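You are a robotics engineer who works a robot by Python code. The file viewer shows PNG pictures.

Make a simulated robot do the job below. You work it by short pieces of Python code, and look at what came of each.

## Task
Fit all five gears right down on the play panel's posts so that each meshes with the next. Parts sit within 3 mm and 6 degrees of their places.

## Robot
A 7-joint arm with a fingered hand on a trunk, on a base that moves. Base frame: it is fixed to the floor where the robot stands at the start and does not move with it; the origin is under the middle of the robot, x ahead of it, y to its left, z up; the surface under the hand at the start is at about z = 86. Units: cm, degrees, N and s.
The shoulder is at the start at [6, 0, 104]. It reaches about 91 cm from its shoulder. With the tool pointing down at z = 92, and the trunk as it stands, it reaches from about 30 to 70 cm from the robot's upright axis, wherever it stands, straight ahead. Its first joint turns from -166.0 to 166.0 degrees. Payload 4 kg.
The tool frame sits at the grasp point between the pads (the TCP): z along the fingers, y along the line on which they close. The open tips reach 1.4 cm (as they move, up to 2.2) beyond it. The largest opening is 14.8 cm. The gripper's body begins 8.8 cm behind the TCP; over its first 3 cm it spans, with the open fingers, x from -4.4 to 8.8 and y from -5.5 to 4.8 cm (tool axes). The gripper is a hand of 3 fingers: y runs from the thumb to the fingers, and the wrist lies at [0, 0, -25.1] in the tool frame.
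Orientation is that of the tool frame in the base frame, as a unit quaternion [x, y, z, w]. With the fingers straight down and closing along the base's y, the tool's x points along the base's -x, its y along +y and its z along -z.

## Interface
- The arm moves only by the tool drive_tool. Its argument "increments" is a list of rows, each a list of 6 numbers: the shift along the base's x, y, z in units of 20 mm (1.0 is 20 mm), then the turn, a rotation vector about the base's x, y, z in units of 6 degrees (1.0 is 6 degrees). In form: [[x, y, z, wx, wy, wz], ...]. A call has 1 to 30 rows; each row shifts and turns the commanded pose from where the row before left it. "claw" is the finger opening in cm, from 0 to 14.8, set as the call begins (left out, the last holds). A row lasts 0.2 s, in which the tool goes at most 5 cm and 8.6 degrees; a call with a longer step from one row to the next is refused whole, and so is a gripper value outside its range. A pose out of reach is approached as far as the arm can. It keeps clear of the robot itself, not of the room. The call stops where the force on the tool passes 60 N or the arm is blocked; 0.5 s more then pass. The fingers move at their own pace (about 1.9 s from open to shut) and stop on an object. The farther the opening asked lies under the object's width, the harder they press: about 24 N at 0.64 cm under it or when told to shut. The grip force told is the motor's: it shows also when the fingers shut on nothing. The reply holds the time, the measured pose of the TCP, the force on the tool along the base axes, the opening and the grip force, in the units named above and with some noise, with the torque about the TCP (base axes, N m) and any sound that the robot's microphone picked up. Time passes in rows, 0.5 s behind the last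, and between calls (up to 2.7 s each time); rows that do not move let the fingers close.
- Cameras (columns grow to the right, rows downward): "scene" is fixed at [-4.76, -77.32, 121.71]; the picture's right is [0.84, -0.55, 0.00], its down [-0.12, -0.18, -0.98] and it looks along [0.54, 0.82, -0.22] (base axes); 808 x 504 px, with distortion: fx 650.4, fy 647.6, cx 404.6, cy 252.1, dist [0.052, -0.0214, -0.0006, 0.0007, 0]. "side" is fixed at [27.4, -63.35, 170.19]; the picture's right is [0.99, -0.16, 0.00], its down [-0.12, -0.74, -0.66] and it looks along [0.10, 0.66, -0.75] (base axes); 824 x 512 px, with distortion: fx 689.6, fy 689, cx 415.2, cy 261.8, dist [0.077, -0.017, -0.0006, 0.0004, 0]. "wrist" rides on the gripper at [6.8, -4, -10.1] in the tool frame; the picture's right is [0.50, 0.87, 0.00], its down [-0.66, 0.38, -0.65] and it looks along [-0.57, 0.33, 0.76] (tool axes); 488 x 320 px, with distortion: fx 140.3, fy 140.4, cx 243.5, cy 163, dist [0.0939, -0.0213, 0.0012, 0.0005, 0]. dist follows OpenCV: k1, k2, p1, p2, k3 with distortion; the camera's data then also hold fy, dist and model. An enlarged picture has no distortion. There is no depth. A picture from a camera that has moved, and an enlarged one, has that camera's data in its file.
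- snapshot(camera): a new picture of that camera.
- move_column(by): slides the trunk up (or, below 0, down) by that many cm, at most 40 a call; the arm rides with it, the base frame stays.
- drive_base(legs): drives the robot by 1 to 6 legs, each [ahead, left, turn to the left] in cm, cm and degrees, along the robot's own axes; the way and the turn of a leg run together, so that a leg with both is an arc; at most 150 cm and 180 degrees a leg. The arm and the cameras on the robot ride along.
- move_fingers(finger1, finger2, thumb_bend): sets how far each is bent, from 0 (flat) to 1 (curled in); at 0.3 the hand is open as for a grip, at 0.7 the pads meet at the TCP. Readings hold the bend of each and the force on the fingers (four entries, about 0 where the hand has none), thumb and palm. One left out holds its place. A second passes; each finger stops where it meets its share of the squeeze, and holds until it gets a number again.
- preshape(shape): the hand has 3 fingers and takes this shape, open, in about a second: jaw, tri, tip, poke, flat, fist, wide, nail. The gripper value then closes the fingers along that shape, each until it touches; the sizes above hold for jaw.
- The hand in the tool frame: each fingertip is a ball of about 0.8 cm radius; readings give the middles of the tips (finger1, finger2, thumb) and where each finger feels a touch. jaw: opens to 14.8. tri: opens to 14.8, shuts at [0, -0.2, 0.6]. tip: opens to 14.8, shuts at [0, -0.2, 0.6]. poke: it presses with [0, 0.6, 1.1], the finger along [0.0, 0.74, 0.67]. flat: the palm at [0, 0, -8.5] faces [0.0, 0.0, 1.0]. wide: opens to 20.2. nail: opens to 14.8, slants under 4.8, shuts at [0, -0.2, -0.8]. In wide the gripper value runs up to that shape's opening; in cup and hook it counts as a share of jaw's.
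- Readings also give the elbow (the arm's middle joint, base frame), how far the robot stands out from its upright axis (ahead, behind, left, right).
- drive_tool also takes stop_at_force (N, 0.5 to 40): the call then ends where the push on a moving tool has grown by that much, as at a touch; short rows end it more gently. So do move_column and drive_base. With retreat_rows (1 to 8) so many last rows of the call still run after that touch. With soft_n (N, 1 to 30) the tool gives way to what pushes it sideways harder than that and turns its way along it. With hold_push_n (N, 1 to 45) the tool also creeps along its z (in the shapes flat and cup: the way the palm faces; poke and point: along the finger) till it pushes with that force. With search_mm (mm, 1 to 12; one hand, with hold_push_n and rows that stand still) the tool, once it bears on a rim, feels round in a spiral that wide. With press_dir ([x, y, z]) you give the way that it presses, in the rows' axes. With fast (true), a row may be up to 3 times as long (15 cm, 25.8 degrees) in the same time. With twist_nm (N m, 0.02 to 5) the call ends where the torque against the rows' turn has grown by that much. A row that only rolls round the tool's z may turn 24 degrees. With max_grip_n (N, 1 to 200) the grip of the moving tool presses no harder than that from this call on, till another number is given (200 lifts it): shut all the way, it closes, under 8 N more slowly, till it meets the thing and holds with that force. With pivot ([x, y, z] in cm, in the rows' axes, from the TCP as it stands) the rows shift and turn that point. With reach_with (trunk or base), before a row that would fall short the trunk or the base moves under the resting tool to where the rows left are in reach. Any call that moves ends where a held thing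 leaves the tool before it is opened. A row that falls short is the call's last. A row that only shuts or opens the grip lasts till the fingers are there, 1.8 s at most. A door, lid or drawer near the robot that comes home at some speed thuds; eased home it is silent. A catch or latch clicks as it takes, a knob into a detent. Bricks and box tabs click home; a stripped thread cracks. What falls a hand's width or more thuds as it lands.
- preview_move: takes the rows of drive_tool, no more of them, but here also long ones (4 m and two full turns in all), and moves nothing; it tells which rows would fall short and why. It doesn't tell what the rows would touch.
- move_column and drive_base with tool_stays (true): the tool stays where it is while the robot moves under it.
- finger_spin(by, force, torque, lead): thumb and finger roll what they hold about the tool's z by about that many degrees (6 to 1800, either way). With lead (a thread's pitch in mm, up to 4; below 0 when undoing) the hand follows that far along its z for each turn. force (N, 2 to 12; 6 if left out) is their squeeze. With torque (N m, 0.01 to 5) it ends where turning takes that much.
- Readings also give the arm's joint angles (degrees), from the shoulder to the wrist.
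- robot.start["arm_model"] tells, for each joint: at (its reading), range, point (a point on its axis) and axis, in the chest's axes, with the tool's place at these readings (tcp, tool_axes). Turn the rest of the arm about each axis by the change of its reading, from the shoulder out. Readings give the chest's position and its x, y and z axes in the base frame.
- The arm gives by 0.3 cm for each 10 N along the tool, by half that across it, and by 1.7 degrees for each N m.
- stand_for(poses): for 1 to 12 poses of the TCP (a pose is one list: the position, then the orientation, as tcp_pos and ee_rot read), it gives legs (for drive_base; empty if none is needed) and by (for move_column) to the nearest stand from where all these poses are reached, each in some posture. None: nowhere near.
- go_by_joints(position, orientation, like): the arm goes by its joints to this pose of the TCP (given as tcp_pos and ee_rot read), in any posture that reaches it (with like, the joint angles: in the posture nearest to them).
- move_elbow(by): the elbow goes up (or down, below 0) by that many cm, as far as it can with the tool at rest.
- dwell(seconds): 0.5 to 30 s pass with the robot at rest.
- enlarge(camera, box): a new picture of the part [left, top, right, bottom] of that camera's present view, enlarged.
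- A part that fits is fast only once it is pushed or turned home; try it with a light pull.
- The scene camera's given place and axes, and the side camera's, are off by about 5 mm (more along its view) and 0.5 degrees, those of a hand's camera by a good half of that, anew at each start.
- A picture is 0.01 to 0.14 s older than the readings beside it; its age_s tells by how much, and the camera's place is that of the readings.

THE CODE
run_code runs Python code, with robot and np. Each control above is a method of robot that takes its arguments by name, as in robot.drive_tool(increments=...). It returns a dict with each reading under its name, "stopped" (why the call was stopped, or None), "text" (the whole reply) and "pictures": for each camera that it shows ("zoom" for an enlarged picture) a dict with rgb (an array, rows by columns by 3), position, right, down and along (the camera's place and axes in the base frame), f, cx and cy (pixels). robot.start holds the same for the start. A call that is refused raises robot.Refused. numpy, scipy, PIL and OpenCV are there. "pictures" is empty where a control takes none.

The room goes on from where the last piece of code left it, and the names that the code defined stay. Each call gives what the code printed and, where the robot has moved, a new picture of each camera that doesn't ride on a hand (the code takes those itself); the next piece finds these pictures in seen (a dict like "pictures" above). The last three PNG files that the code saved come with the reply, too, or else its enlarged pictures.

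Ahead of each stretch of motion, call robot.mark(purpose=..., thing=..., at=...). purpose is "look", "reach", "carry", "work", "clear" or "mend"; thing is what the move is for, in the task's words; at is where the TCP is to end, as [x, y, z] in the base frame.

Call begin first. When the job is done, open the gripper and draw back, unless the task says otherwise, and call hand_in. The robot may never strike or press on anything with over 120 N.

Request:
begin()

```text
The code runs in /workdir/runs/start0.
clock: 0.0
tcp_pos: [36.79, 4.41, 119.56]
ee_rot: [-0.001, 1.0, -0.001, 0.0]
force: [0.2, -0.6, -0.3]
moment: [-0.02, -0.01, -0.01]
finger_gap: 14.8
grasp_force: 0.0
shape: jaw
bend: [0.3, 0.3, 0.3]
finger forces: [0.0, 0.1, 0.0, 0.1, 0.0, 0.0]
fingertips: [[7.06, 4.08, 0.64], [-7.09, 4.14, 0.63], [0.04, -8.22, 0.59]]
joint angles: [4.2, -7.6, 10.4, 91.9, 1.4, 95.6, -83.7]
elbow: [5.42, 0.5, 137.7]
trunk travel left (down, up): [-47.5, 11.5]
robot x, y, heading: [0.26, -0.01, -0.0]
stands out: [45.0, 34.4, 32.0, 31.2]
chest position: [0.06, 0.05, 104.1]
chest axes: [[1.0, 0.0, 0.0], [0.0, 1.0, -0.0001], [0.0, 0.0001, 1.0]]
at 0 s; pictures: scene, side
```

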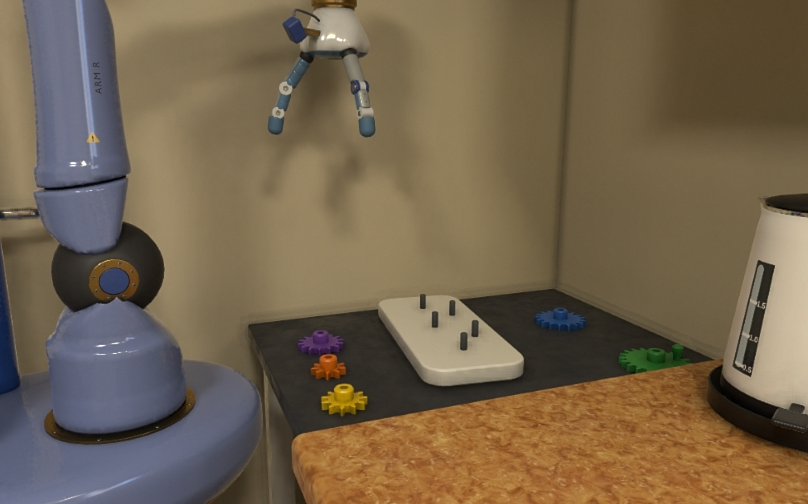

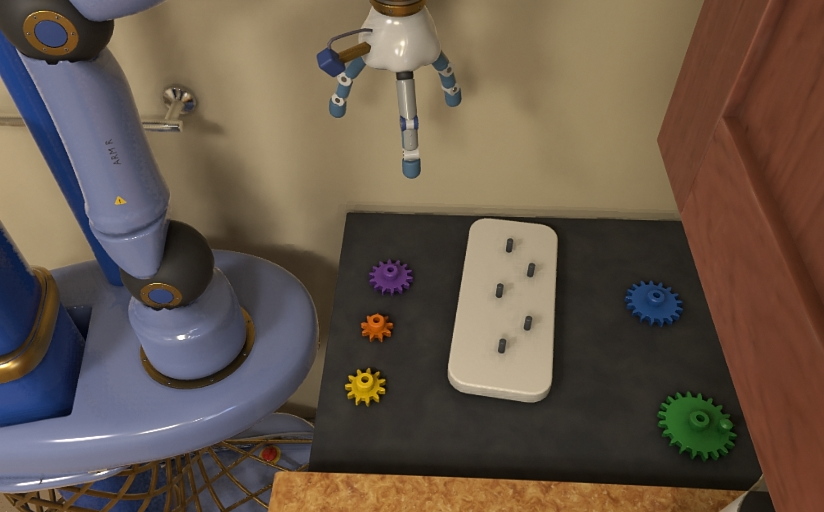

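```python
import numpy as np, cv2, json
from PIL import Image
print(robot.start.keys())
for k,v in robot.start.items():
    if k!='pictures': print(k, v)
for k,p in robot.start['pictures'].items():
    print(k, {a:b for a,b in p.items() if a!='rgb'})
z=robot.enlarge(camera='side', box=[430,200,580,410])
print({a:b for a,b in z['pictures']['zoom'].items() if a!='rgb'}, z['pictures']['zoom']['rgb'].shape)
print(z['text'])
```

```text
dict_keys(['stopped', 'text', 'clock', 'tcp_pos', 'ee_rot', 'force', 'moment', 'finger_gap', 'grasp_force', 'shape', 'bend', 'finger forces', 'fingertips', 'joint angles', 'elbow', 'trunk travel left (down, up)', 'robot x, y, heading', 'stands out', 'chest position', 'chest axes', 'pictures', 'arm_model'])
stopped None
text clock: 0.0
tcp_pos: [36.79, 4.41, 119.56]
ee_rot: [-0.001, 1.0, -0.001, 0.0]
force: [0.2, -0.6, -0.3]
moment: [-0.02, -0.01, -0.01]
finger_gap: 14.8
grasp_force: 0.0
shape: jaw
bend: [0.3, 0.3, 0.3]
finger forces: [0.0, 0.1, 0.0, 0.1, 0.0, 0.0]
fingertips: [[7.06, 4.08, 0.64], [-7.09, 4.14, 0.63], [0.04, -8.22, 0.59]]
joint angles: [4.2, -7.6, 10.4, 91.9, 1.4, 95.6, -83.7]
elbow: [5.42, 0.5, 137.7]
trunk travel left (down, up): [-47.5, 11.5]
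robot x, y, heading: [0.26, -0.01, -0.0]
stands out: [45.0, 34.4, 32.0, 31.2]
chest position: [0.06, 0.05, 104.1]
chest axes: [[1.0, 0.0, 0.0], [0.0, 1.0, -0.0001], [0.0, 0.0001, 1.0]]
clock 0.0
tcp_pos [36.79, 4.41, 119.56]
ee_rot [-0.001, 1.0, -0.001, 0.0]
force [0.2, -0.6, -0.3]
moment [-0.02, -0.01, -0.01]
finger_gap 14.8
grasp_force 0.0
shape jaw
bend [0.3, 0.3, 0.3]
finger forces [0.0, 0.1, 0.0, 0.1, 0.0, 0.0]
fingertips [[7.06, 4.08, 0.64], [-7.09, 4.14, 0.63], [0.04, -8.22, 0.59]]
joint angles [4.2, -7.6, 10.4, 91.9, 1.4, 95.6, -83.7]
elbow [5.42, 0.5, 137.7]
trunk travel left (down, up) [-47.5, 11.5]
robot x, y, heading [0.26, -0.01, -0.0]
stands out [45.0, 34.4, 32.0, 31.2]
chest position [0.06, 0.05, 104.1]
chest axes [[1.0, 0.0, 0.0], [0.0, 1.0, -0.0001], [0.0, 0.0001, 1.0]]
arm_model {'at': [4.17, -7.63, 10.39, 91.92, 1.38, 95.58, -83.74], 'range': [[-164.0, 164.0], [-84.0, 118.0], [-147.0, 147.0], [2.0, 147.0], [-164.0, 164.0], [-115.0, 115.0], [-172.0, 172.0]], 'point': [[6.0, -0.01, -16.17], [6.0, -0.01, 0.02], [4.66, 0.09, 10.03], [5.14, 0.71, 33.86], [15.02, 1.88, 38.5], [36.78, 4.27, 40.63], [36.77, 4.27, 33.63]], 'axis': [[0.0, 0.0001, -1.0], [0.0727, 0.9974, 0.0001], [-0.1324, 0.0096, 0.9912], [-0.1068, 0.994, -0.0239], [0.9893, 0.1086, 0.0972], [-0.1091, 0.994, 0.0], [-0.0001, 0.0, -1.0]], 'slides': [False, False, False, False, False, False, False], 'tcp': [36.77, 4.27, 15.57], 'tool_axes': [[-1.0, -0.0001, 0.0001], [-0.0001, 1.0, 0.0], [-0.0001, 0.0, -1.0]]}
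scene {'position': array([ -4.76, -77.32, 121.71]), 'right': array([ 0.8359, -0.5489,  0.    ]), 'down': array([-0.1193, -0.1816, -0.9761]), 'along': array([ 0.5358,  0.8159, -0.2173]), 'f': 650.4, 'cx': 404.6, 'cy': 252.1, 'fy': 647.6, 'dist': array([ 0.052 , -0.0214, -0.0006,  0.0007,  0.    ]), 'model': 'radial', 'age_s': 0.034}
wrist {'position': array([ 29.9 ,   0.49, 129.63]), 'right': array([-5.005e-01,  8.658e-01,  3.000e-04]), 'down': array([0.6548, 0.3783, 0.6543]), 'along': array([ 0.5664,  0.3277, -0.7561]), 'f': 140.3, 'cx': 243.5, 'cy': 163.0, 'fy': 140.4, 'dist': array([ 0.0939, -0.0213,  0.0012,  0.0005,  0.    ]), 'model': 'radial', 'age_s': 0.044}
side {'position': array([ 27.4 , -63.35, 170.19]), 'right': array([ 0.9875, -0.1574,  0.    ]), 'down': array([-0.1176, -0.7379, -0.6646]), 'along': array([ 0.1046,  0.6563, -0.7472]), 'f': 689.6, 'cx': 415.2, 'cy': 261.8, 'fy': 689.0, 'dist': array([ 0.077 , -0.017 , -0.0006,  0.0004,  0.    ]), 'model': 'radial', 'age_s': 0.016}
{'position': array([ 27.4 , -63.35, 170.19]), 'right': array([ 0.9875, -0.1574,  0.    ]), 'down': array([-0.1176, -0.7379, -0.6646]), 'along': array([ 0.1046,  0.6563, -0.7472]), 'f': 1680.3, 'cx': 194.1, 'cy': 150.6, 'age_s': 0.016} (511, 824, 3)
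2.44 times; it has an f, cx and cy of its own
at 0 s; pictures: 002_zoom.png
```

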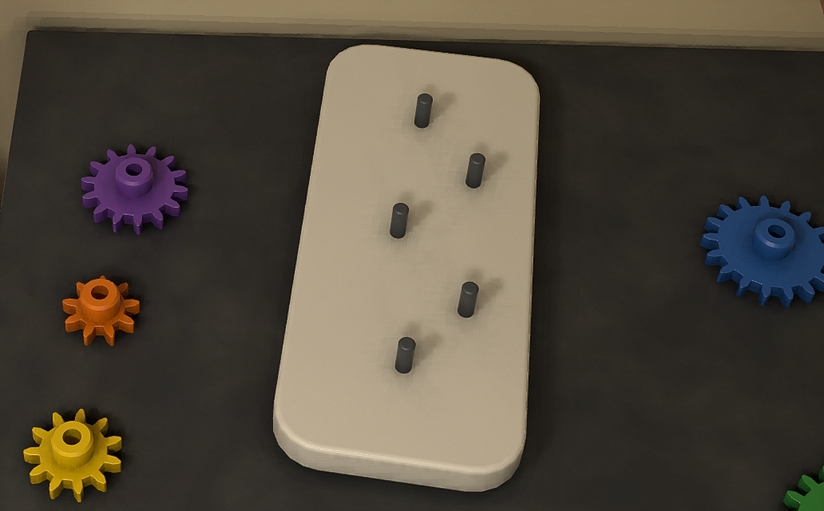

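```python
import os
Z={}
def zoom(cam,cx,cy,name,w=None):
    W,H={'side':(824,512),'scene':(808,504),'wrist':(488,320)}[cam]
    if w is None: w=W/6
    h=w*H/W
    box=[int(round(cx-w/2)),int(round(cy-h/2)),int(round(cx+w/2)),int(round(cy+h/2))]
    z=robot.enlarge(camera=cam, box=box)['pictures']['zoom']
    Z[name]=z
    Image.fromarray(z['rgb']).save(f'/workdir/runs/start0/z_{name}.png')
    return z
for n,(x,y) in dict(purple=(391,276),orange=(377,327),yellow=(366,386),blue=(654,302),green=(697,425),p12=(515,262),p345=(515,318)).items():
    z=zoom('side',x,y,'side_'+n); print(n,z['f'],z['cx'],z['cy'],z['rgb'].shape)
for n,(x,y) in dict(po=(325,353),yellow=(344,398),blue=(560,318),green=(655,355),posts=(448,322)).items():
    z=zoom('scene',x,y,'scene_'+n); print(n,z['f'],z['cx'],z['cy'],z['rgb'].shape)
print(os.getcwd(), os.listdir('.'))
```

```text
purple 4094.8 555.3 170.8 (511, 824, 3)
orange 4102.5 638.7 -132.1 (511, 824, 3)
yellow 4118.2 704.9 -484.3 (511, 824, 3)
blue 4118.2 -997.8 16.4 (511, 824, 3)
green 4110.3 -1238.3 -703.6 (511, 824, 3)
p12 4094.8 -178.1 254.2 (511, 824, 3)
p345 4102.5 -179.2 -78.7 (511, 824, 3)
po 3912.2 881.8 -355.0 (507, 808, 3)
yellow 3923.4 768.6 -627.8 (507, 808, 3)
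blue 3912.2 -525.8 -144.0 (507, 808, 3)
green 3916.0 -1088.6 -364.6 (507, 808, 3)
posts 3912.2 143.6 -168.7 (507, 808, 3)
/workdir/runs/start0 ['z_scene_yellow.png', 'z_scene_blue.png', 'now.json', '.link', 'z_scene_green.png', '.new', 'z_side_green.png', '.mark', 'z_side_purple.png', 'z_side_p12.png', '.shown', 'z_scene_po.png', 'z_scene_posts.png', 'z_side_blue.png', 'printed.txt', 'z_side_orange.png', 'z_side_yellow.png', 'z_side_p345.png', 'pics']
at 0 s; pictures: z_scene_blue.png, z_scene_green.png, z_scene_posts.png
```

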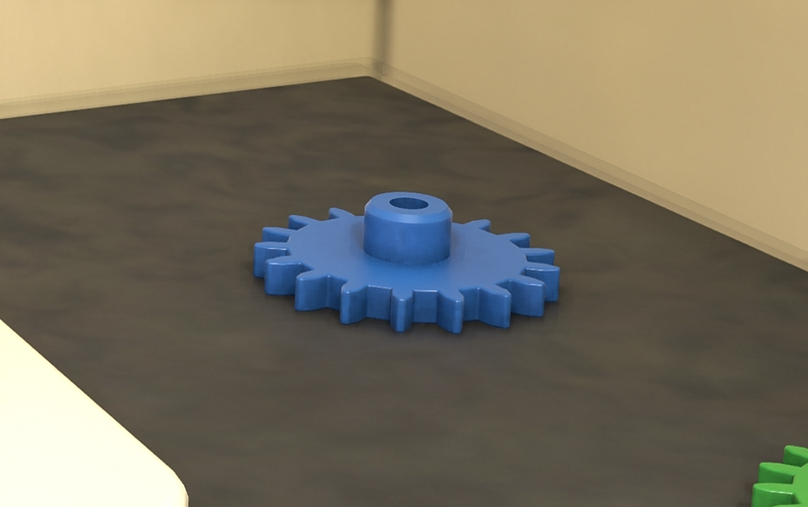

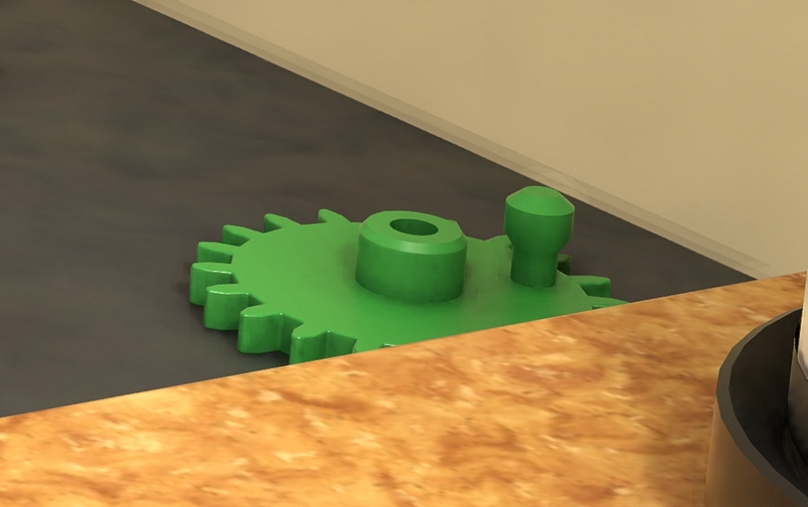

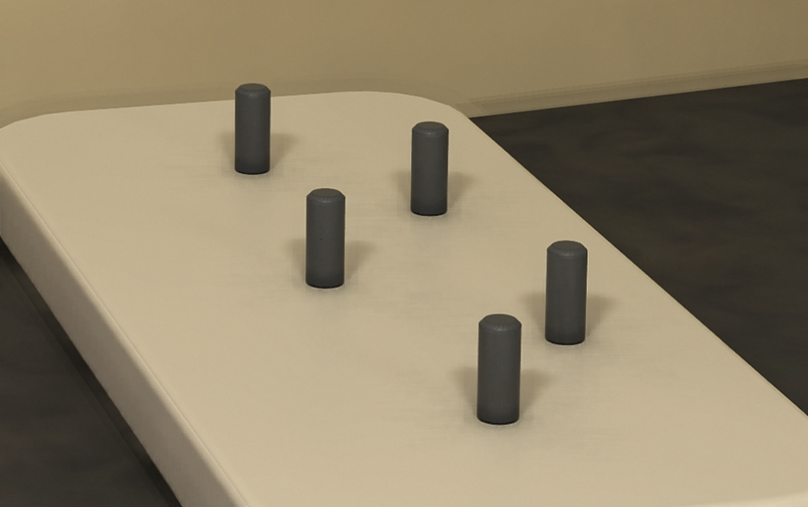

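View /workdir/runs/start0/z_side_purple.png

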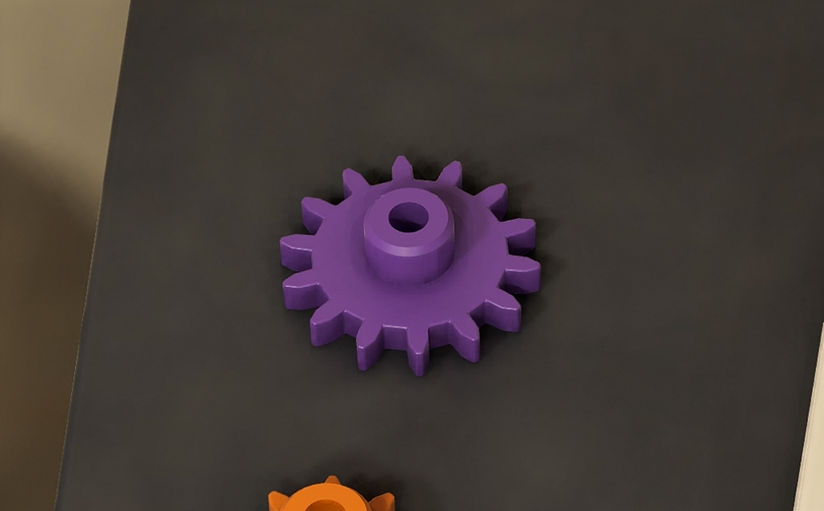

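View /workdir/runs/start0/z_side_orange.png

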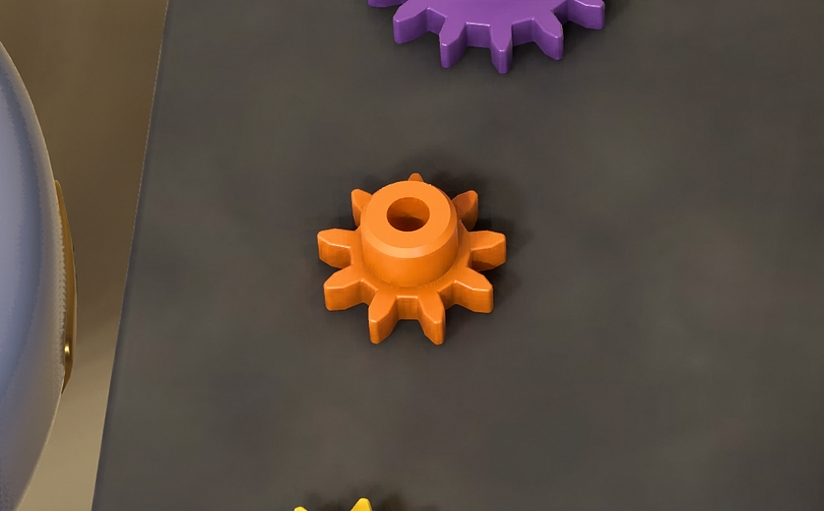

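View /workdir/runs/start0/z_side_yellow.png

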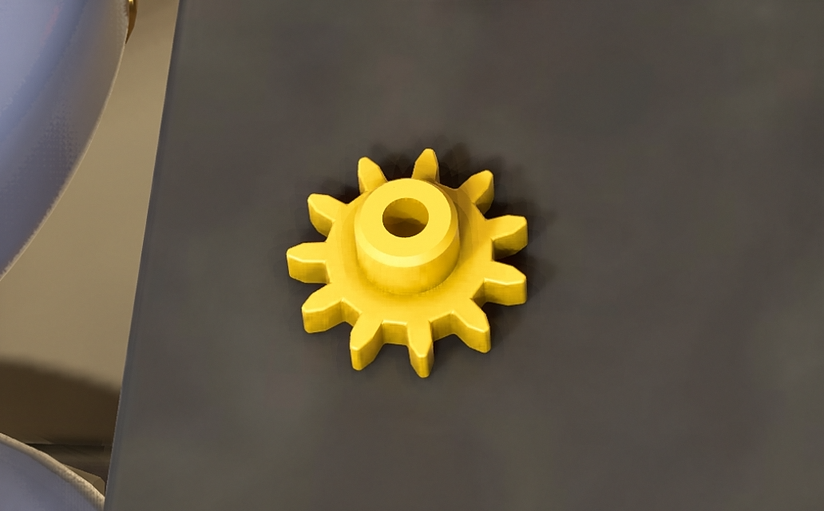

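View /workdir/runs/start0/z_side_blue.png

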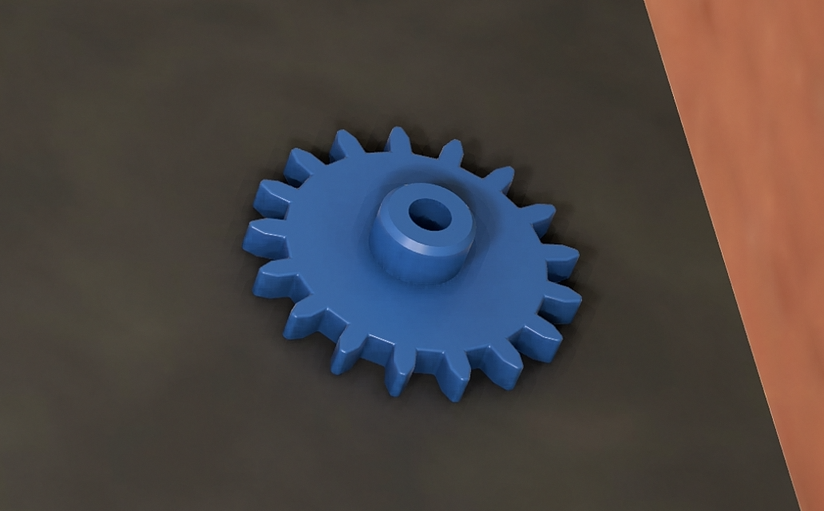

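View /workdir/runs/start0/z_side_green.png

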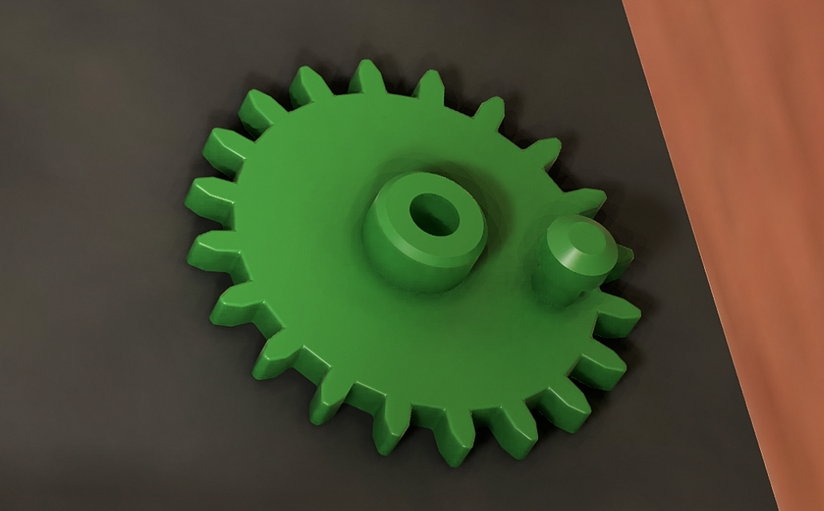

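View /workdir/runs/start0/z_side_p12.png

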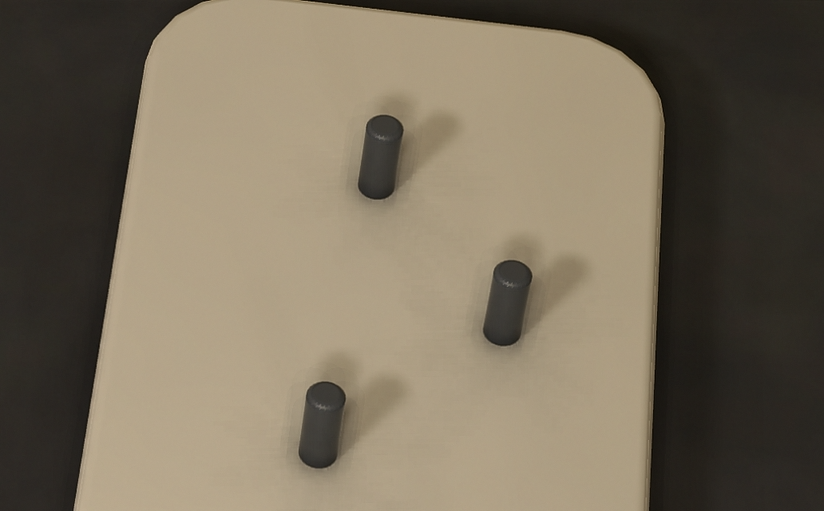

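View /workdir/runs/start0/z_side_p345.png

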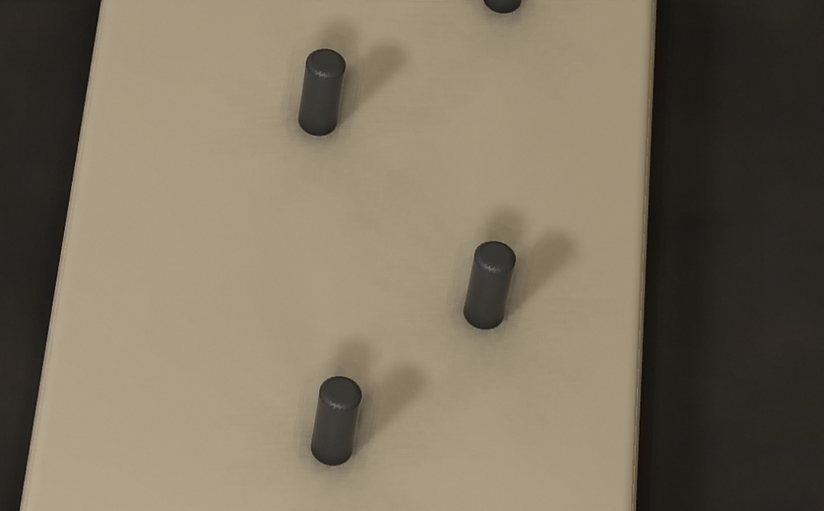

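View /workdir/runs/start0/z_scene_po.png

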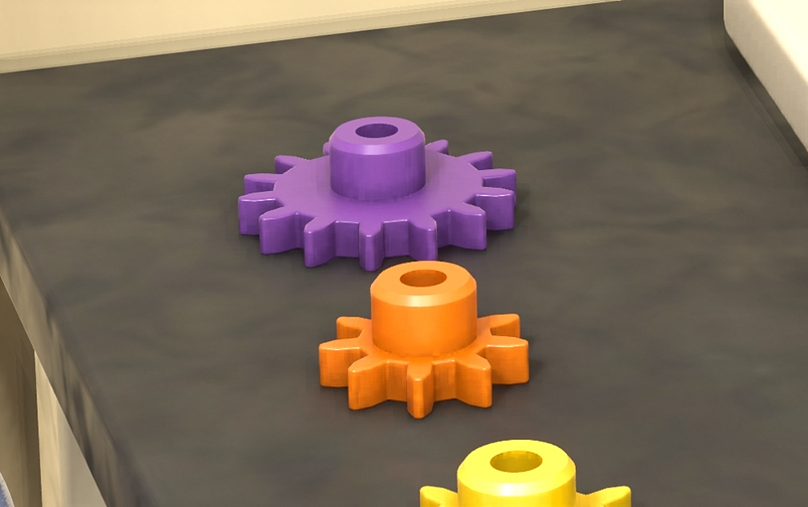

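View /workdir/runs/start0/z_scene_yellow.png

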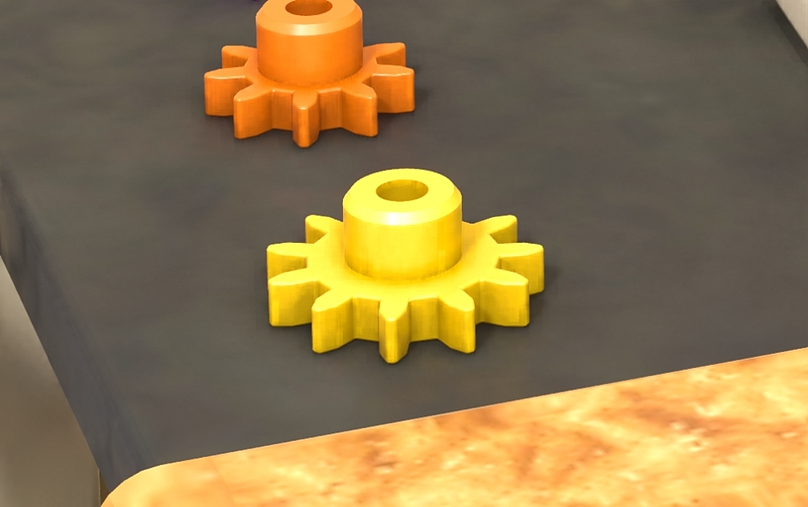

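```python
def ray(p,u,v):
    fy=p.get('fy',p['f'])
    x=(u-p['cx'])/p['f']; y=(v-p['cy'])/fy
    if 'dist' in p:
        K=np.array([[p['f'],0,p['cx']],[0,fy,p['cy']],[0,0,1.]])
        x,y=cv2.undistortPointsIter(np.array([[[u,v]]],float),K,np.array(p['dist'],float),None,None,(cv2.TERM_CRITERIA_COUNT|cv2.TERM_CRITERIA_EPS,100,1e-9))[0,0]
    d=np.array(p['along'])+x*np.array(p['right'])+y*np.array(p['down'])
    return np.array(p['position'],float), d/np.linalg.norm(d)
def tri(rays):
    A=np.zeros((3,3));b=np.zeros(3)
    for o,d in rays:
        M=np.eye(3)-np.outer(d,d);A+=M;b+=M@o
    X=np.linalg.solve(A,b)
    return X,[float(np.linalg.norm((np.eye(3)-np.outer(d,d))@(X-o))) for o,d in rays]
def onz(p,u,v,z):
    o,d=ray(p,u,v); return o+d*(z-o[2])/d[2]
def proj(p,X):
    X=np.atleast_2d(X)-np.array(p['position'])
    x=X@np.array(p['right']);y=X@np.array(p['down']);w=X@np.array(p['along'])
    x=x/w;y=y/w
    if 'dist' in p:
        k1,k2,p1,p2,k3=p['dist'];r2=x*x+y*y;c=1+k1*r2+k2*r2**2+k3*r2**3
        x,y=x*c+2*p1*x*y+p2*(r2+2*x*x), y*c+p1*(r2+2*y*y)+2*p2*x*y
    return np.stack([p['cx']+p['f']*x,p['cy']+p.get('fy',p['f'])*y],-1)
obs=dict(purple=[('side_purple',408.3,217.2),('scene_po',376.5,130.5)],
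orange=[('side_orange',408.3,214),('scene_po',423,278)],
yellow=[('side_yellow',405.3,217.3),('scene_yellow',402,190.5)],
blue=[('side_blue',429.8,214.3),('scene_blue',408.5,203.3)],
green=[('side_green',434.7,214.7),('scene_green',414,227)],
p1=[('side_p12',384.5,126.5),('scene_posts',253,87.5)],
p2=[('side_p12',512.7,272),('scene_posts',430,125.5)],
p3=[('side_p12',325.7,393.5),('scene_posts',326,193)],
p4=[('side_p345',495,254),('scene_posts',567.3,245)],
p5=[('side_p345',340.3,390),('scene_posts',500.3,319.3)])
P={}
for k,o in obs.items():
    X,e=tri([ray(Z[n],u,v) for n,u,v in o]);P[k]=X;print(k,X.round(2),np.round(e,2))
for a,b in [(1,2),(2,3),(3,4),(4,5),(1,3),(2,4),(3,5)]:
    print(a,b,np.linalg.norm((P[f'p{a}']-P[f'p{b}'])[:2]).round(2))
w=robot.snapshot(camera='wrist')['pictures']['wrist']
Image.fromarray(cv2.resize(w['rgb'],None,fx=2,fy=2,interpolation=cv2.INTER_CUBIC)).save('w0.png')
```

```text
purple [34.96  6.59 89.07] [0.37 0.37]
orange [31.61 -2.67 88.99] [0.33 0.33]
yellow [ 28.82 -12.4   88.95] [0.29 0.29]
blue [73.67 -4.51 88.8 ] [0.34 0.34]
green [ 71.25 -24.65  88.62] [0.24 0.24]
p1 [53.98  7.34 91.73] [0.38 0.38]
p2 [55.94  1.91 91.68] [0.36 0.36]
p3 [50.28 -1.24 91.66] [0.35 0.35]
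p4 [52.84 -7.65 91.6 ] [0.32 0.32]
p5 [ 48.24 -10.89  91.58] [0.31 0.31]
1 2 5.77
2 3 6.48
3 4 6.91
4 5 5.63
1 3 9.34
2 4 10.05
3 5 9.87
at 0 s; pictures: w0.png
```

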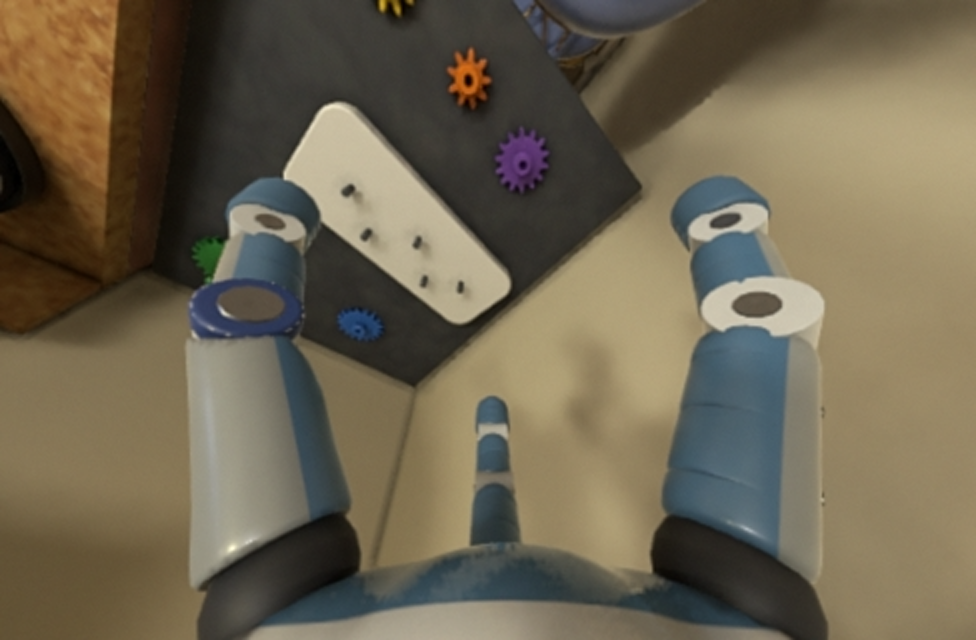

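```python
S=robot.start['pictures']
for n,(u,v) in dict(bl=(347,211),fl=(309,472),br=(681,220),r2=(762,478)).items(): print(n,onz(S['side'],u,v,86.3).round(1))
for n,(u,v) in dict(bl=(248,324),br=(555,290),fl=(294,436),r2=(716,360)).items(): print('scene',n,onz(S['scene'],u,v,86.3).round(1))
for n,(u,v) in dict(bl=(642,187),br=(415,385),fr=(152,270),f2=(188,0)).items(): print('wrist',n,onz(S['wrist'],u/2,v/2,86.3).round(1))
X,e=tri([ray(S['side'],275,473),ray(S['scene'],297,437)]);print('counter corner',X,e)
print(onz(S['side'],745,490,X[2]), onz(S['scene'],720,360,X[2]), onz(S['wrist'],105/2,280/2,X[2]), onz(S['wrist'],118/2,0,X[2]))
for z in (130,135,140,145,150,155): print(z,onz(S['side'],657,140,z).round(1),onz(S['side'],778,511,z).round(1))
from scipy.spatial.transform import Rotation as Rot
def quat(yaw):
    return (Rot.from_euler('z',yaw,degrees=True)*Rot.from_quat([0,1,0,0])).as_quat()
for k in ['purple','orange','yellow','blue','green','p1','p3','p5']:
    for dz in (0,6):
        r=robot.stand_for(poses=[[*map(float,P[k]+[0,0,dz]),*map(float,quat(0))]])
        print(k,dz,r['text'])
poses=[[*map(float,P[k]+[0,0,dz]),*map(float,quat(0))] for k in ['purple','orange','yellow','blue','green'] for dz in (0,6)]
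print(robot.stand_for(poses=poses)['text'])
```

```text
bl [29.3 23.9 86.3]
fl [ 20.2 -22.9  86.3]
br [85.3 12.6 86.3]
r2 [ 76.2 -32.2  86.3]
scene bl [30.3 23.6 86.3]
scene br [88.4 10.3 86.3]
scene fl [ 21.1 -15.8  86.3]
scene r2 [ 80.6 -28.   86.3]
wrist bl [29.5 25.1 86.3]
wrist br [87.9 13.5 86.3]
wrist fr [ 79.1 -34.   86.3]
wrist f2 [ 40.6 -26.8  86.3]
counter corner [ 16.98939782 -25.36765932  91.90407937] [0.39254005012342585, 0.39254005012343257]
[ 70.34563301 -35.39190368  91.90407937] [ 67.48176171 -36.07749084  91.90407937] [ 77.98891802 -35.14467589  91.90407937] [ 42.17746681 -28.44403856  91.90407937]
130 [ 57.2 -16.8 130. ] [ 50.7 -50.4 130. ]
135 [ 53.5 -22.6 135. ] [ 47.8 -52.  135. ]
140 [ 49.8 -28.4 140. ] [ 44.9 -53.6 140. ]
145 [ 46.1 -34.2 145. ] [ 42.  -55.2 145. ]
150 [ 42.4 -40.  150. ] [ 39.1 -56.9 150. ]
155 [ 38.6 -45.8 155. ] [ 36.2 -58.5 155. ]
purple 0 legs: []
by: 0.0
purple 6 legs: []
by: 0.0
orange 0 legs: []
by: 0.0
orange 6 legs: []
by: 0.0
yellow 0 legs: []
by: 0.0
yellow 6 legs: []
by: 0.0
blue 0 legs: None
by: None
blue 6 legs: None
by: None
green 0 legs: None
by: None
green 6 legs: None
by: None
p1 0 legs: []
by: 0.0
p1 6 legs: []
by: 0.0
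p3 0 legs: []
by: 0.0
p3 6 legs: []
by: 0.0
p5 0 legs: []
by: 0.0
p5 6 legs: []
by: 0.0
legs: None
by: None
at 0 s; pictures: scene, side
```

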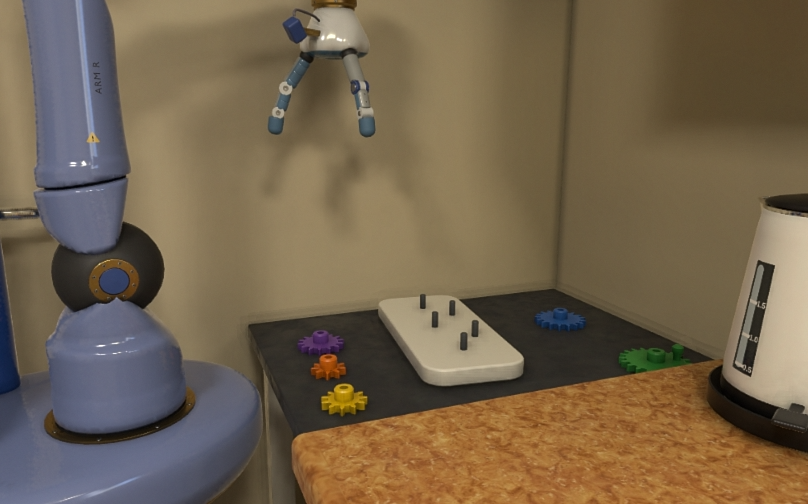

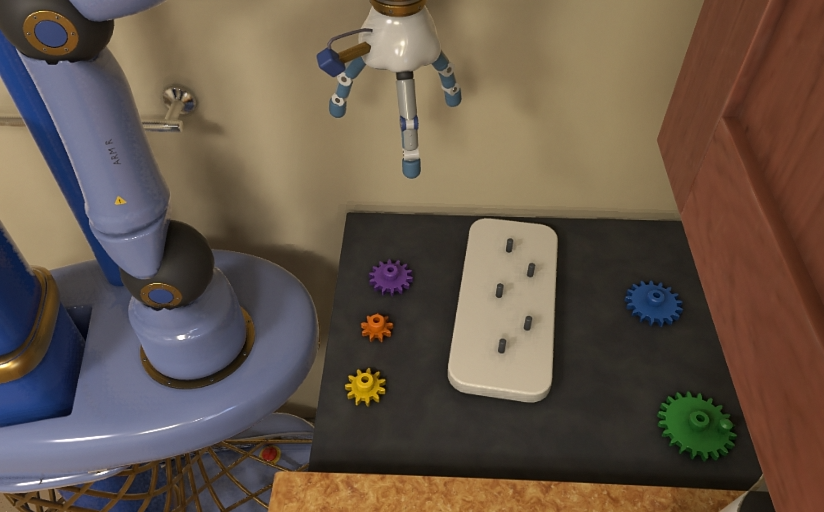

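```python
def Rtool(yaw,tilt=0,az=0):
    # tilt: fingers lean outward toward azimuth az
    ax=np.array([np.sin(np.radians(az)),-np.cos(np.radians(az)),0])
    return Rot.from_rotvec(ax*np.radians(tilt))*Rot.from_euler('z',yaw,degrees=True)*Rot.from_quat([0,1,0,0])
for k in ['blue','green']:
    az=np.degrees(np.arctan2(P[k][1],P[k][0]-6))
    for t in (3,6,8,10,12,14,17):
        R=Rtool(0,t,az)
        pos=P[k]+[0,0,-0.4]-R.apply([0,0,1.05])
        r=robot.stand_for(poses=[[*map(float,pos),*map(float,R.as_quat())]])
        print(k,t,R.apply([0,0,1]).round(2),r['text'].replace('\n',' '))
z=zoom('side',396,120,'side_hand0',w=200)
z=zoom('scene',322,105,'scene_hand0')
z=zoom('wrist',248,60,'w0_po',w=140)
z=zoom('wrist',200,128,'w0_posts',w=150)
```

```text
blue 3 [ 0.05 -0.   -1.  ] legs: None by: None
blue 6 [ 0.1  -0.01 -0.99] legs: None by: None
blue 8 [ 0.14 -0.01 -0.99] legs: None by: None
blue 10 [ 0.17 -0.01 -0.98] legs: None by: None
blue 12 [ 0.21 -0.01 -0.98] legs: [] by: 10.0
blue 14 [ 0.24 -0.02 -0.97] legs: [] by: 10.0
blue 17 [ 0.29 -0.02 -0.96] legs: [] by: 10.0
green 3 [ 0.05 -0.02 -1.  ] legs: None by: None
green 6 [ 0.1  -0.04 -0.99] legs: None by: None
green 8 [ 0.13 -0.05 -0.99] legs: None by: None
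green 10 [ 0.16 -0.06 -0.98] legs: None by: None
green 12 [ 0.19 -0.07 -0.98] legs: None by: None
green 14 [ 0.23 -0.09 -0.97] legs: None by: None
green 17 [ 0.27 -0.1  -0.96] legs: [] by: 10.0
at 0 s; pictures: scene, side, z_scene_hand0.png, z_w0_po.png, z_w0_posts.png
```

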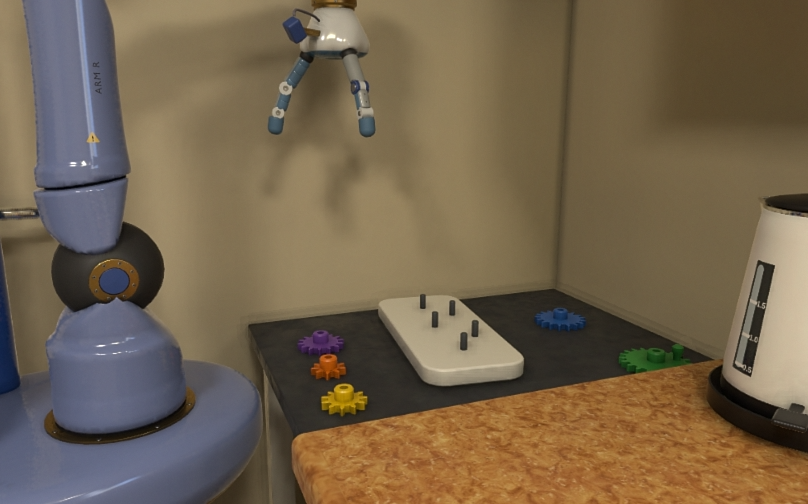

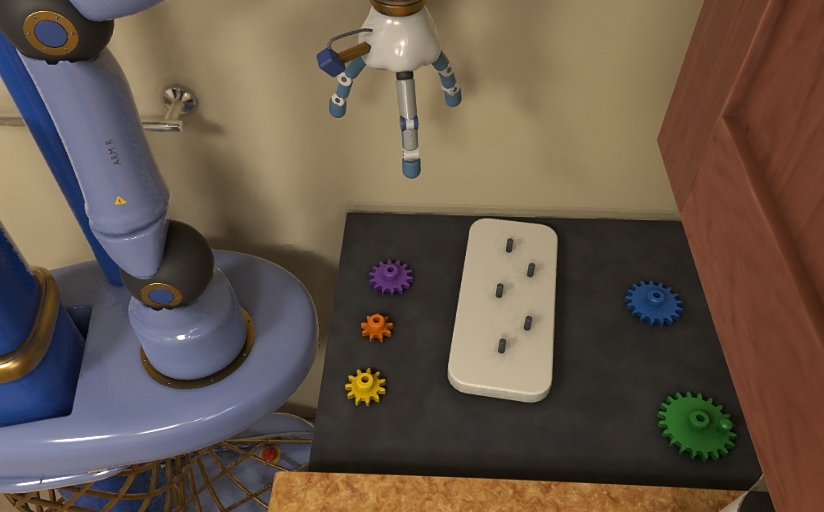

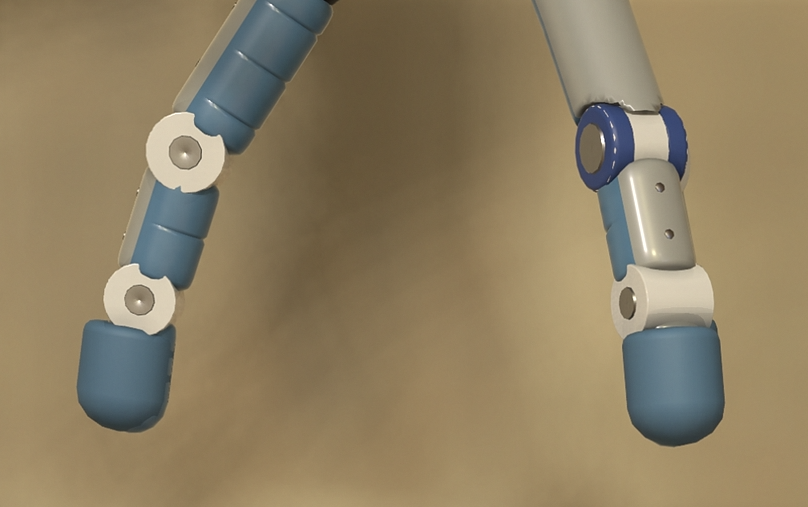

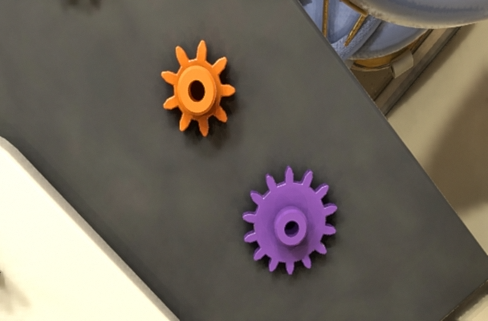

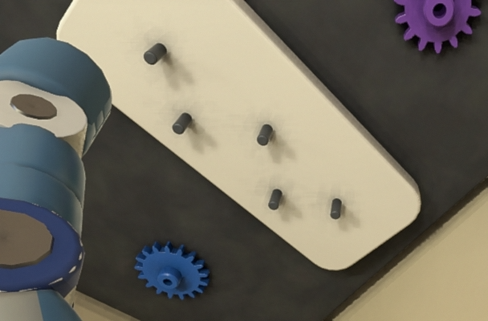

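```python
cur=robot.start
def rows_to(p0,R0,p1,R1,n):
    dp=(np.array(p1)-np.array(p0))/n/2.0
    dr=(R1*R0.inv()).as_rotvec(degrees=True)/n/6.0
    return [[*map(float,dp),*map(float,dr)] for _ in range(n)]
p0=np.array(cur['tcp_pos']);R0=Rot.from_quat(cur['ee_rot'])
for k in ['blue','green']:
    az=np.degrees(np.arctan2(P[k][1],P[k][0]-6))
    for t in (0,6,9,12,15):
        R=Rtool(0,t,az)
        pos=P[k]+[0,0,-0.4]-R.apply([0,0,1.05])
        r=robot.preview_move(increments=rows_to(p0,R0,pos,R,1))
        print(k,t,pos.round(1),r['text'].replace('\n',' '))
z=zoom('side',200,390,'side_base',w=400)
z=zoom('scene',200,400,'scene_base',w=330)
z=zoom('wrist',300,50,'w0_base',w=150)
```

```text
blue 0 [73.7 -4.5 89.5] would fall short: row 1 (row 1: the arm is stretched; short by 3.2 cm and 0.0 degrees; no clear posture reaches the last pose from here; it does with the base 10.0 cm ahead and 0.0 to the left; it does with the tool turned by [21.0, -21.0, 0.0] degrees about the base axes; with reach_with the robot looks for a place from which the rows are in reach) fingertips at the last pose, as now bent (base frame): [[66.6, -0.5, 88.8], [80.8, -0.5, 88.8], [73.6, -12.8, 88.8]]
blue 6 [73.6 -4.5 89.4] every row is in reach fingertips at the last pose, as now bent (base frame): [[66.6, -0.5, 88.1], [80.7, -0.5, 89.6], [73.6, -12.8, 88.9]]
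blue 9 [73.5 -4.5 89.4] every row is in reach fingertips at the last pose, as now bent (base frame): [[66.6, -0.5, 87.7], [80.6, -0.5, 89.9], [73.6, -12.8, 88.9]]
blue 12 [73.4 -4.5 89.4] every row is in reach fingertips at the last pose, as now bent (base frame): [[66.6, -0.5, 87.3], [80.5, -0.5, 90.3], [73.5, -12.8, 88.9]]
blue 15 [73.4 -4.5 89.4] every row is in reach fingertips at the last pose, as now bent (base frame): [[66.7, -0.5, 86.9], [80.4, -0.5, 90.6], [73.5, -12.8, 88.9]]
green 0 [ 71.3 -24.6  89.3] would fall short: row 1 (row 1: the arm is stretched; short by 6.1 cm and 0.0 degrees; no clear posture reaches the last pose from here; it does with the base 10.0 cm ahead and 0.0 to the left; it does with the tool turned by [0.0, -30.0, 0.0] degrees about the base axes; with reach_with the robot looks for a place from which the rows are in reach) fingertips at the last pose, as now bent (base frame): [[64.1, -20.7, 88.7], [78.3, -20.7, 88.7], [71.2, -33.0, 88.6]]
green 6 [ 71.1 -24.6  89.3] would fall short: row 1 (row 1: the arm is stretched; short by 2.1 cm and 0.0 degrees; no clear posture reaches the last pose from here; it does with the base 10.0 cm ahead and 0.0 to the left; it does with the tool turned by [0.0, -15.0, 1.0] degrees about the base axes; with reach_with the robot looks for a place from which the rows are in reach) fingertips at the last pose, as now bent (base frame): [[64.1, -20.7, 87.8], [78.3, -20.7, 89.2], [71.2, -33.0, 88.9]]
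green 9 [ 71.1 -24.6  89.3] every row is in reach fingertips at the last pose, as now bent (base frame): [[64.2, -20.7, 87.4], [78.2, -20.6, 89.5], [71.1, -32.9, 89.1]]
green 12 [ 71.  -24.6  89.2] every row is in reach fingertips at the last pose, as now bent (base frame): [[64.2, -20.7, 87.0], [78.2, -20.6, 89.7], [71.1, -32.9, 89.2]]
green 15 [ 71.  -24.5  89.2] every row is in reach fingertips at the last pose, as now bent (base frame): [[64.3, -20.7, 86.6], [78.1, -20.6, 90.0], [71.0, -32.9, 89.4]]
Traceback (most recent call last):
  File "code6", line 15, in <module>
    z=zoom('side',200,390,'side_base',w=400)
  File "code2", line 9, in zoom
    z=robot.enlarge(camera=cam, box=box)['pictures']['zoom']
      ~~~~~~~~~~~~~^^^^^^^^^^^^^^^^^^^^^
Refused: 514 is not a number from 0 to 512
at 0 s; pictures: scene, side
```

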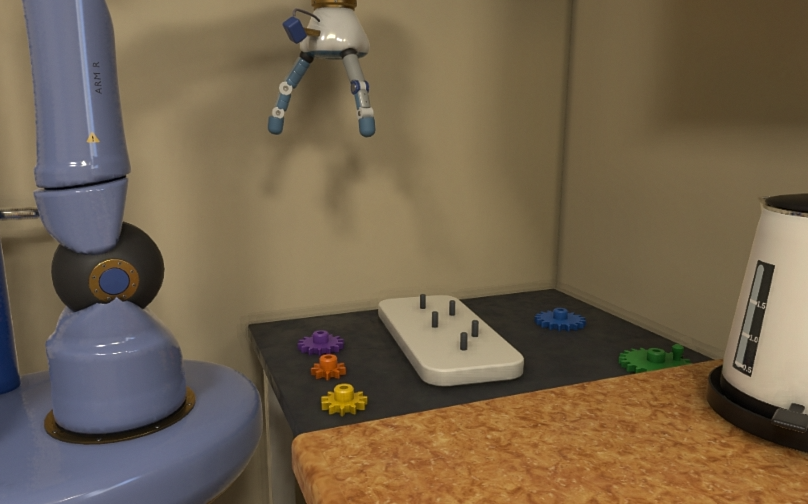

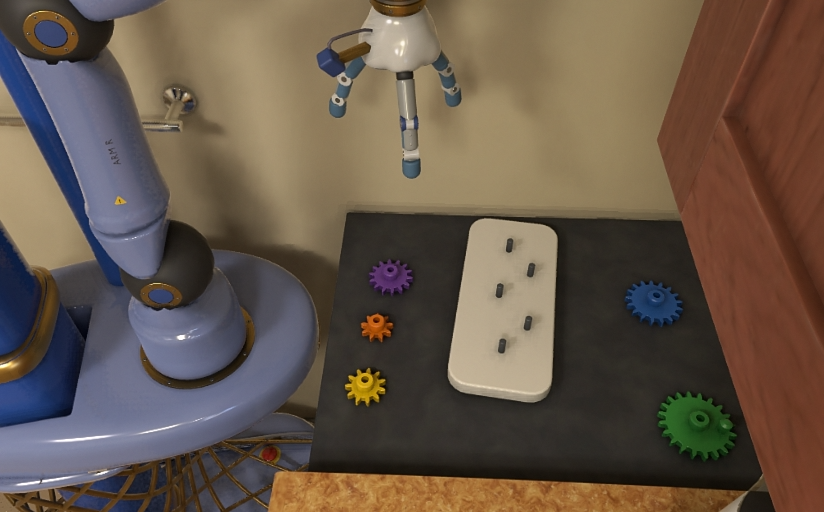

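```python
def zoom(cam,cx,cy,name,w=None,save=True):
    W,H={'side':(824,512),'scene':(808,504),'wrist':(488,320)}[cam]
    if w is None: w=W/6
    h=w*H/W
    cx=min(max(cx,w/2),W-w/2);cy=min(max(cy,h/2),H-h/2)
    box=[int(round(cx-w/2)),int(round(cy-h/2)),int(round(cx+w/2)),int(round(cy+h/2))]
    z=dict(robot.enlarge(camera=cam, box=box)['pictures']['zoom']);z['cam']=cam
    Z[name]=z
    if save: Image.fromarray(z['rgb']).save(f'z_{name}.png')
    return z
for n in Z: Z[n]['cam']='side' if n.startswith('side') else 'scene' if n.startswith('scene') else 'wrist'
def rectify(p,c,half=5.5,s=60):
    n=int(2*half*s);g=(np.arange(n)-n/2+.5)/s
    X,Y=np.meshgrid(g,-g)
    pts=np.stack([X+c[0],Y+c[1],np.full_like(X,c[2])],-1).reshape(-1,3)
    uv=proj(p,pts).reshape(n,n,2).astype(np.float32)
    return cv2.remap(p['rgb'],uv[...,0],uv[...,1],cv2.INTER_CUBIC)
ims=[]
for k in ['green','blue','purple','orange']:
    u,v=obs[k][0][1:]
    c=onz(Z['side_'+k],u,v,88.6);c[2]-=1.5
    im=rectify(Z['side_'+k],c).copy()
    for r in (1,2,3,4,5): cv2.circle(im,(330,330),r*60,(255,255,255),1)
    ims.append(im)
Image.fromarray(np.vstack([np.hstack(ims[:2]),np.hstack(ims[2:])])).save('rect.png')
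Image.fromarray(Z['side_hand0']['rgb']).save('sh.png')
z=zoom('side',200,390,'side_base',w=400)
```

```text
at 0 s; pictures: rect.png, sh.png, z_side_base.png
```

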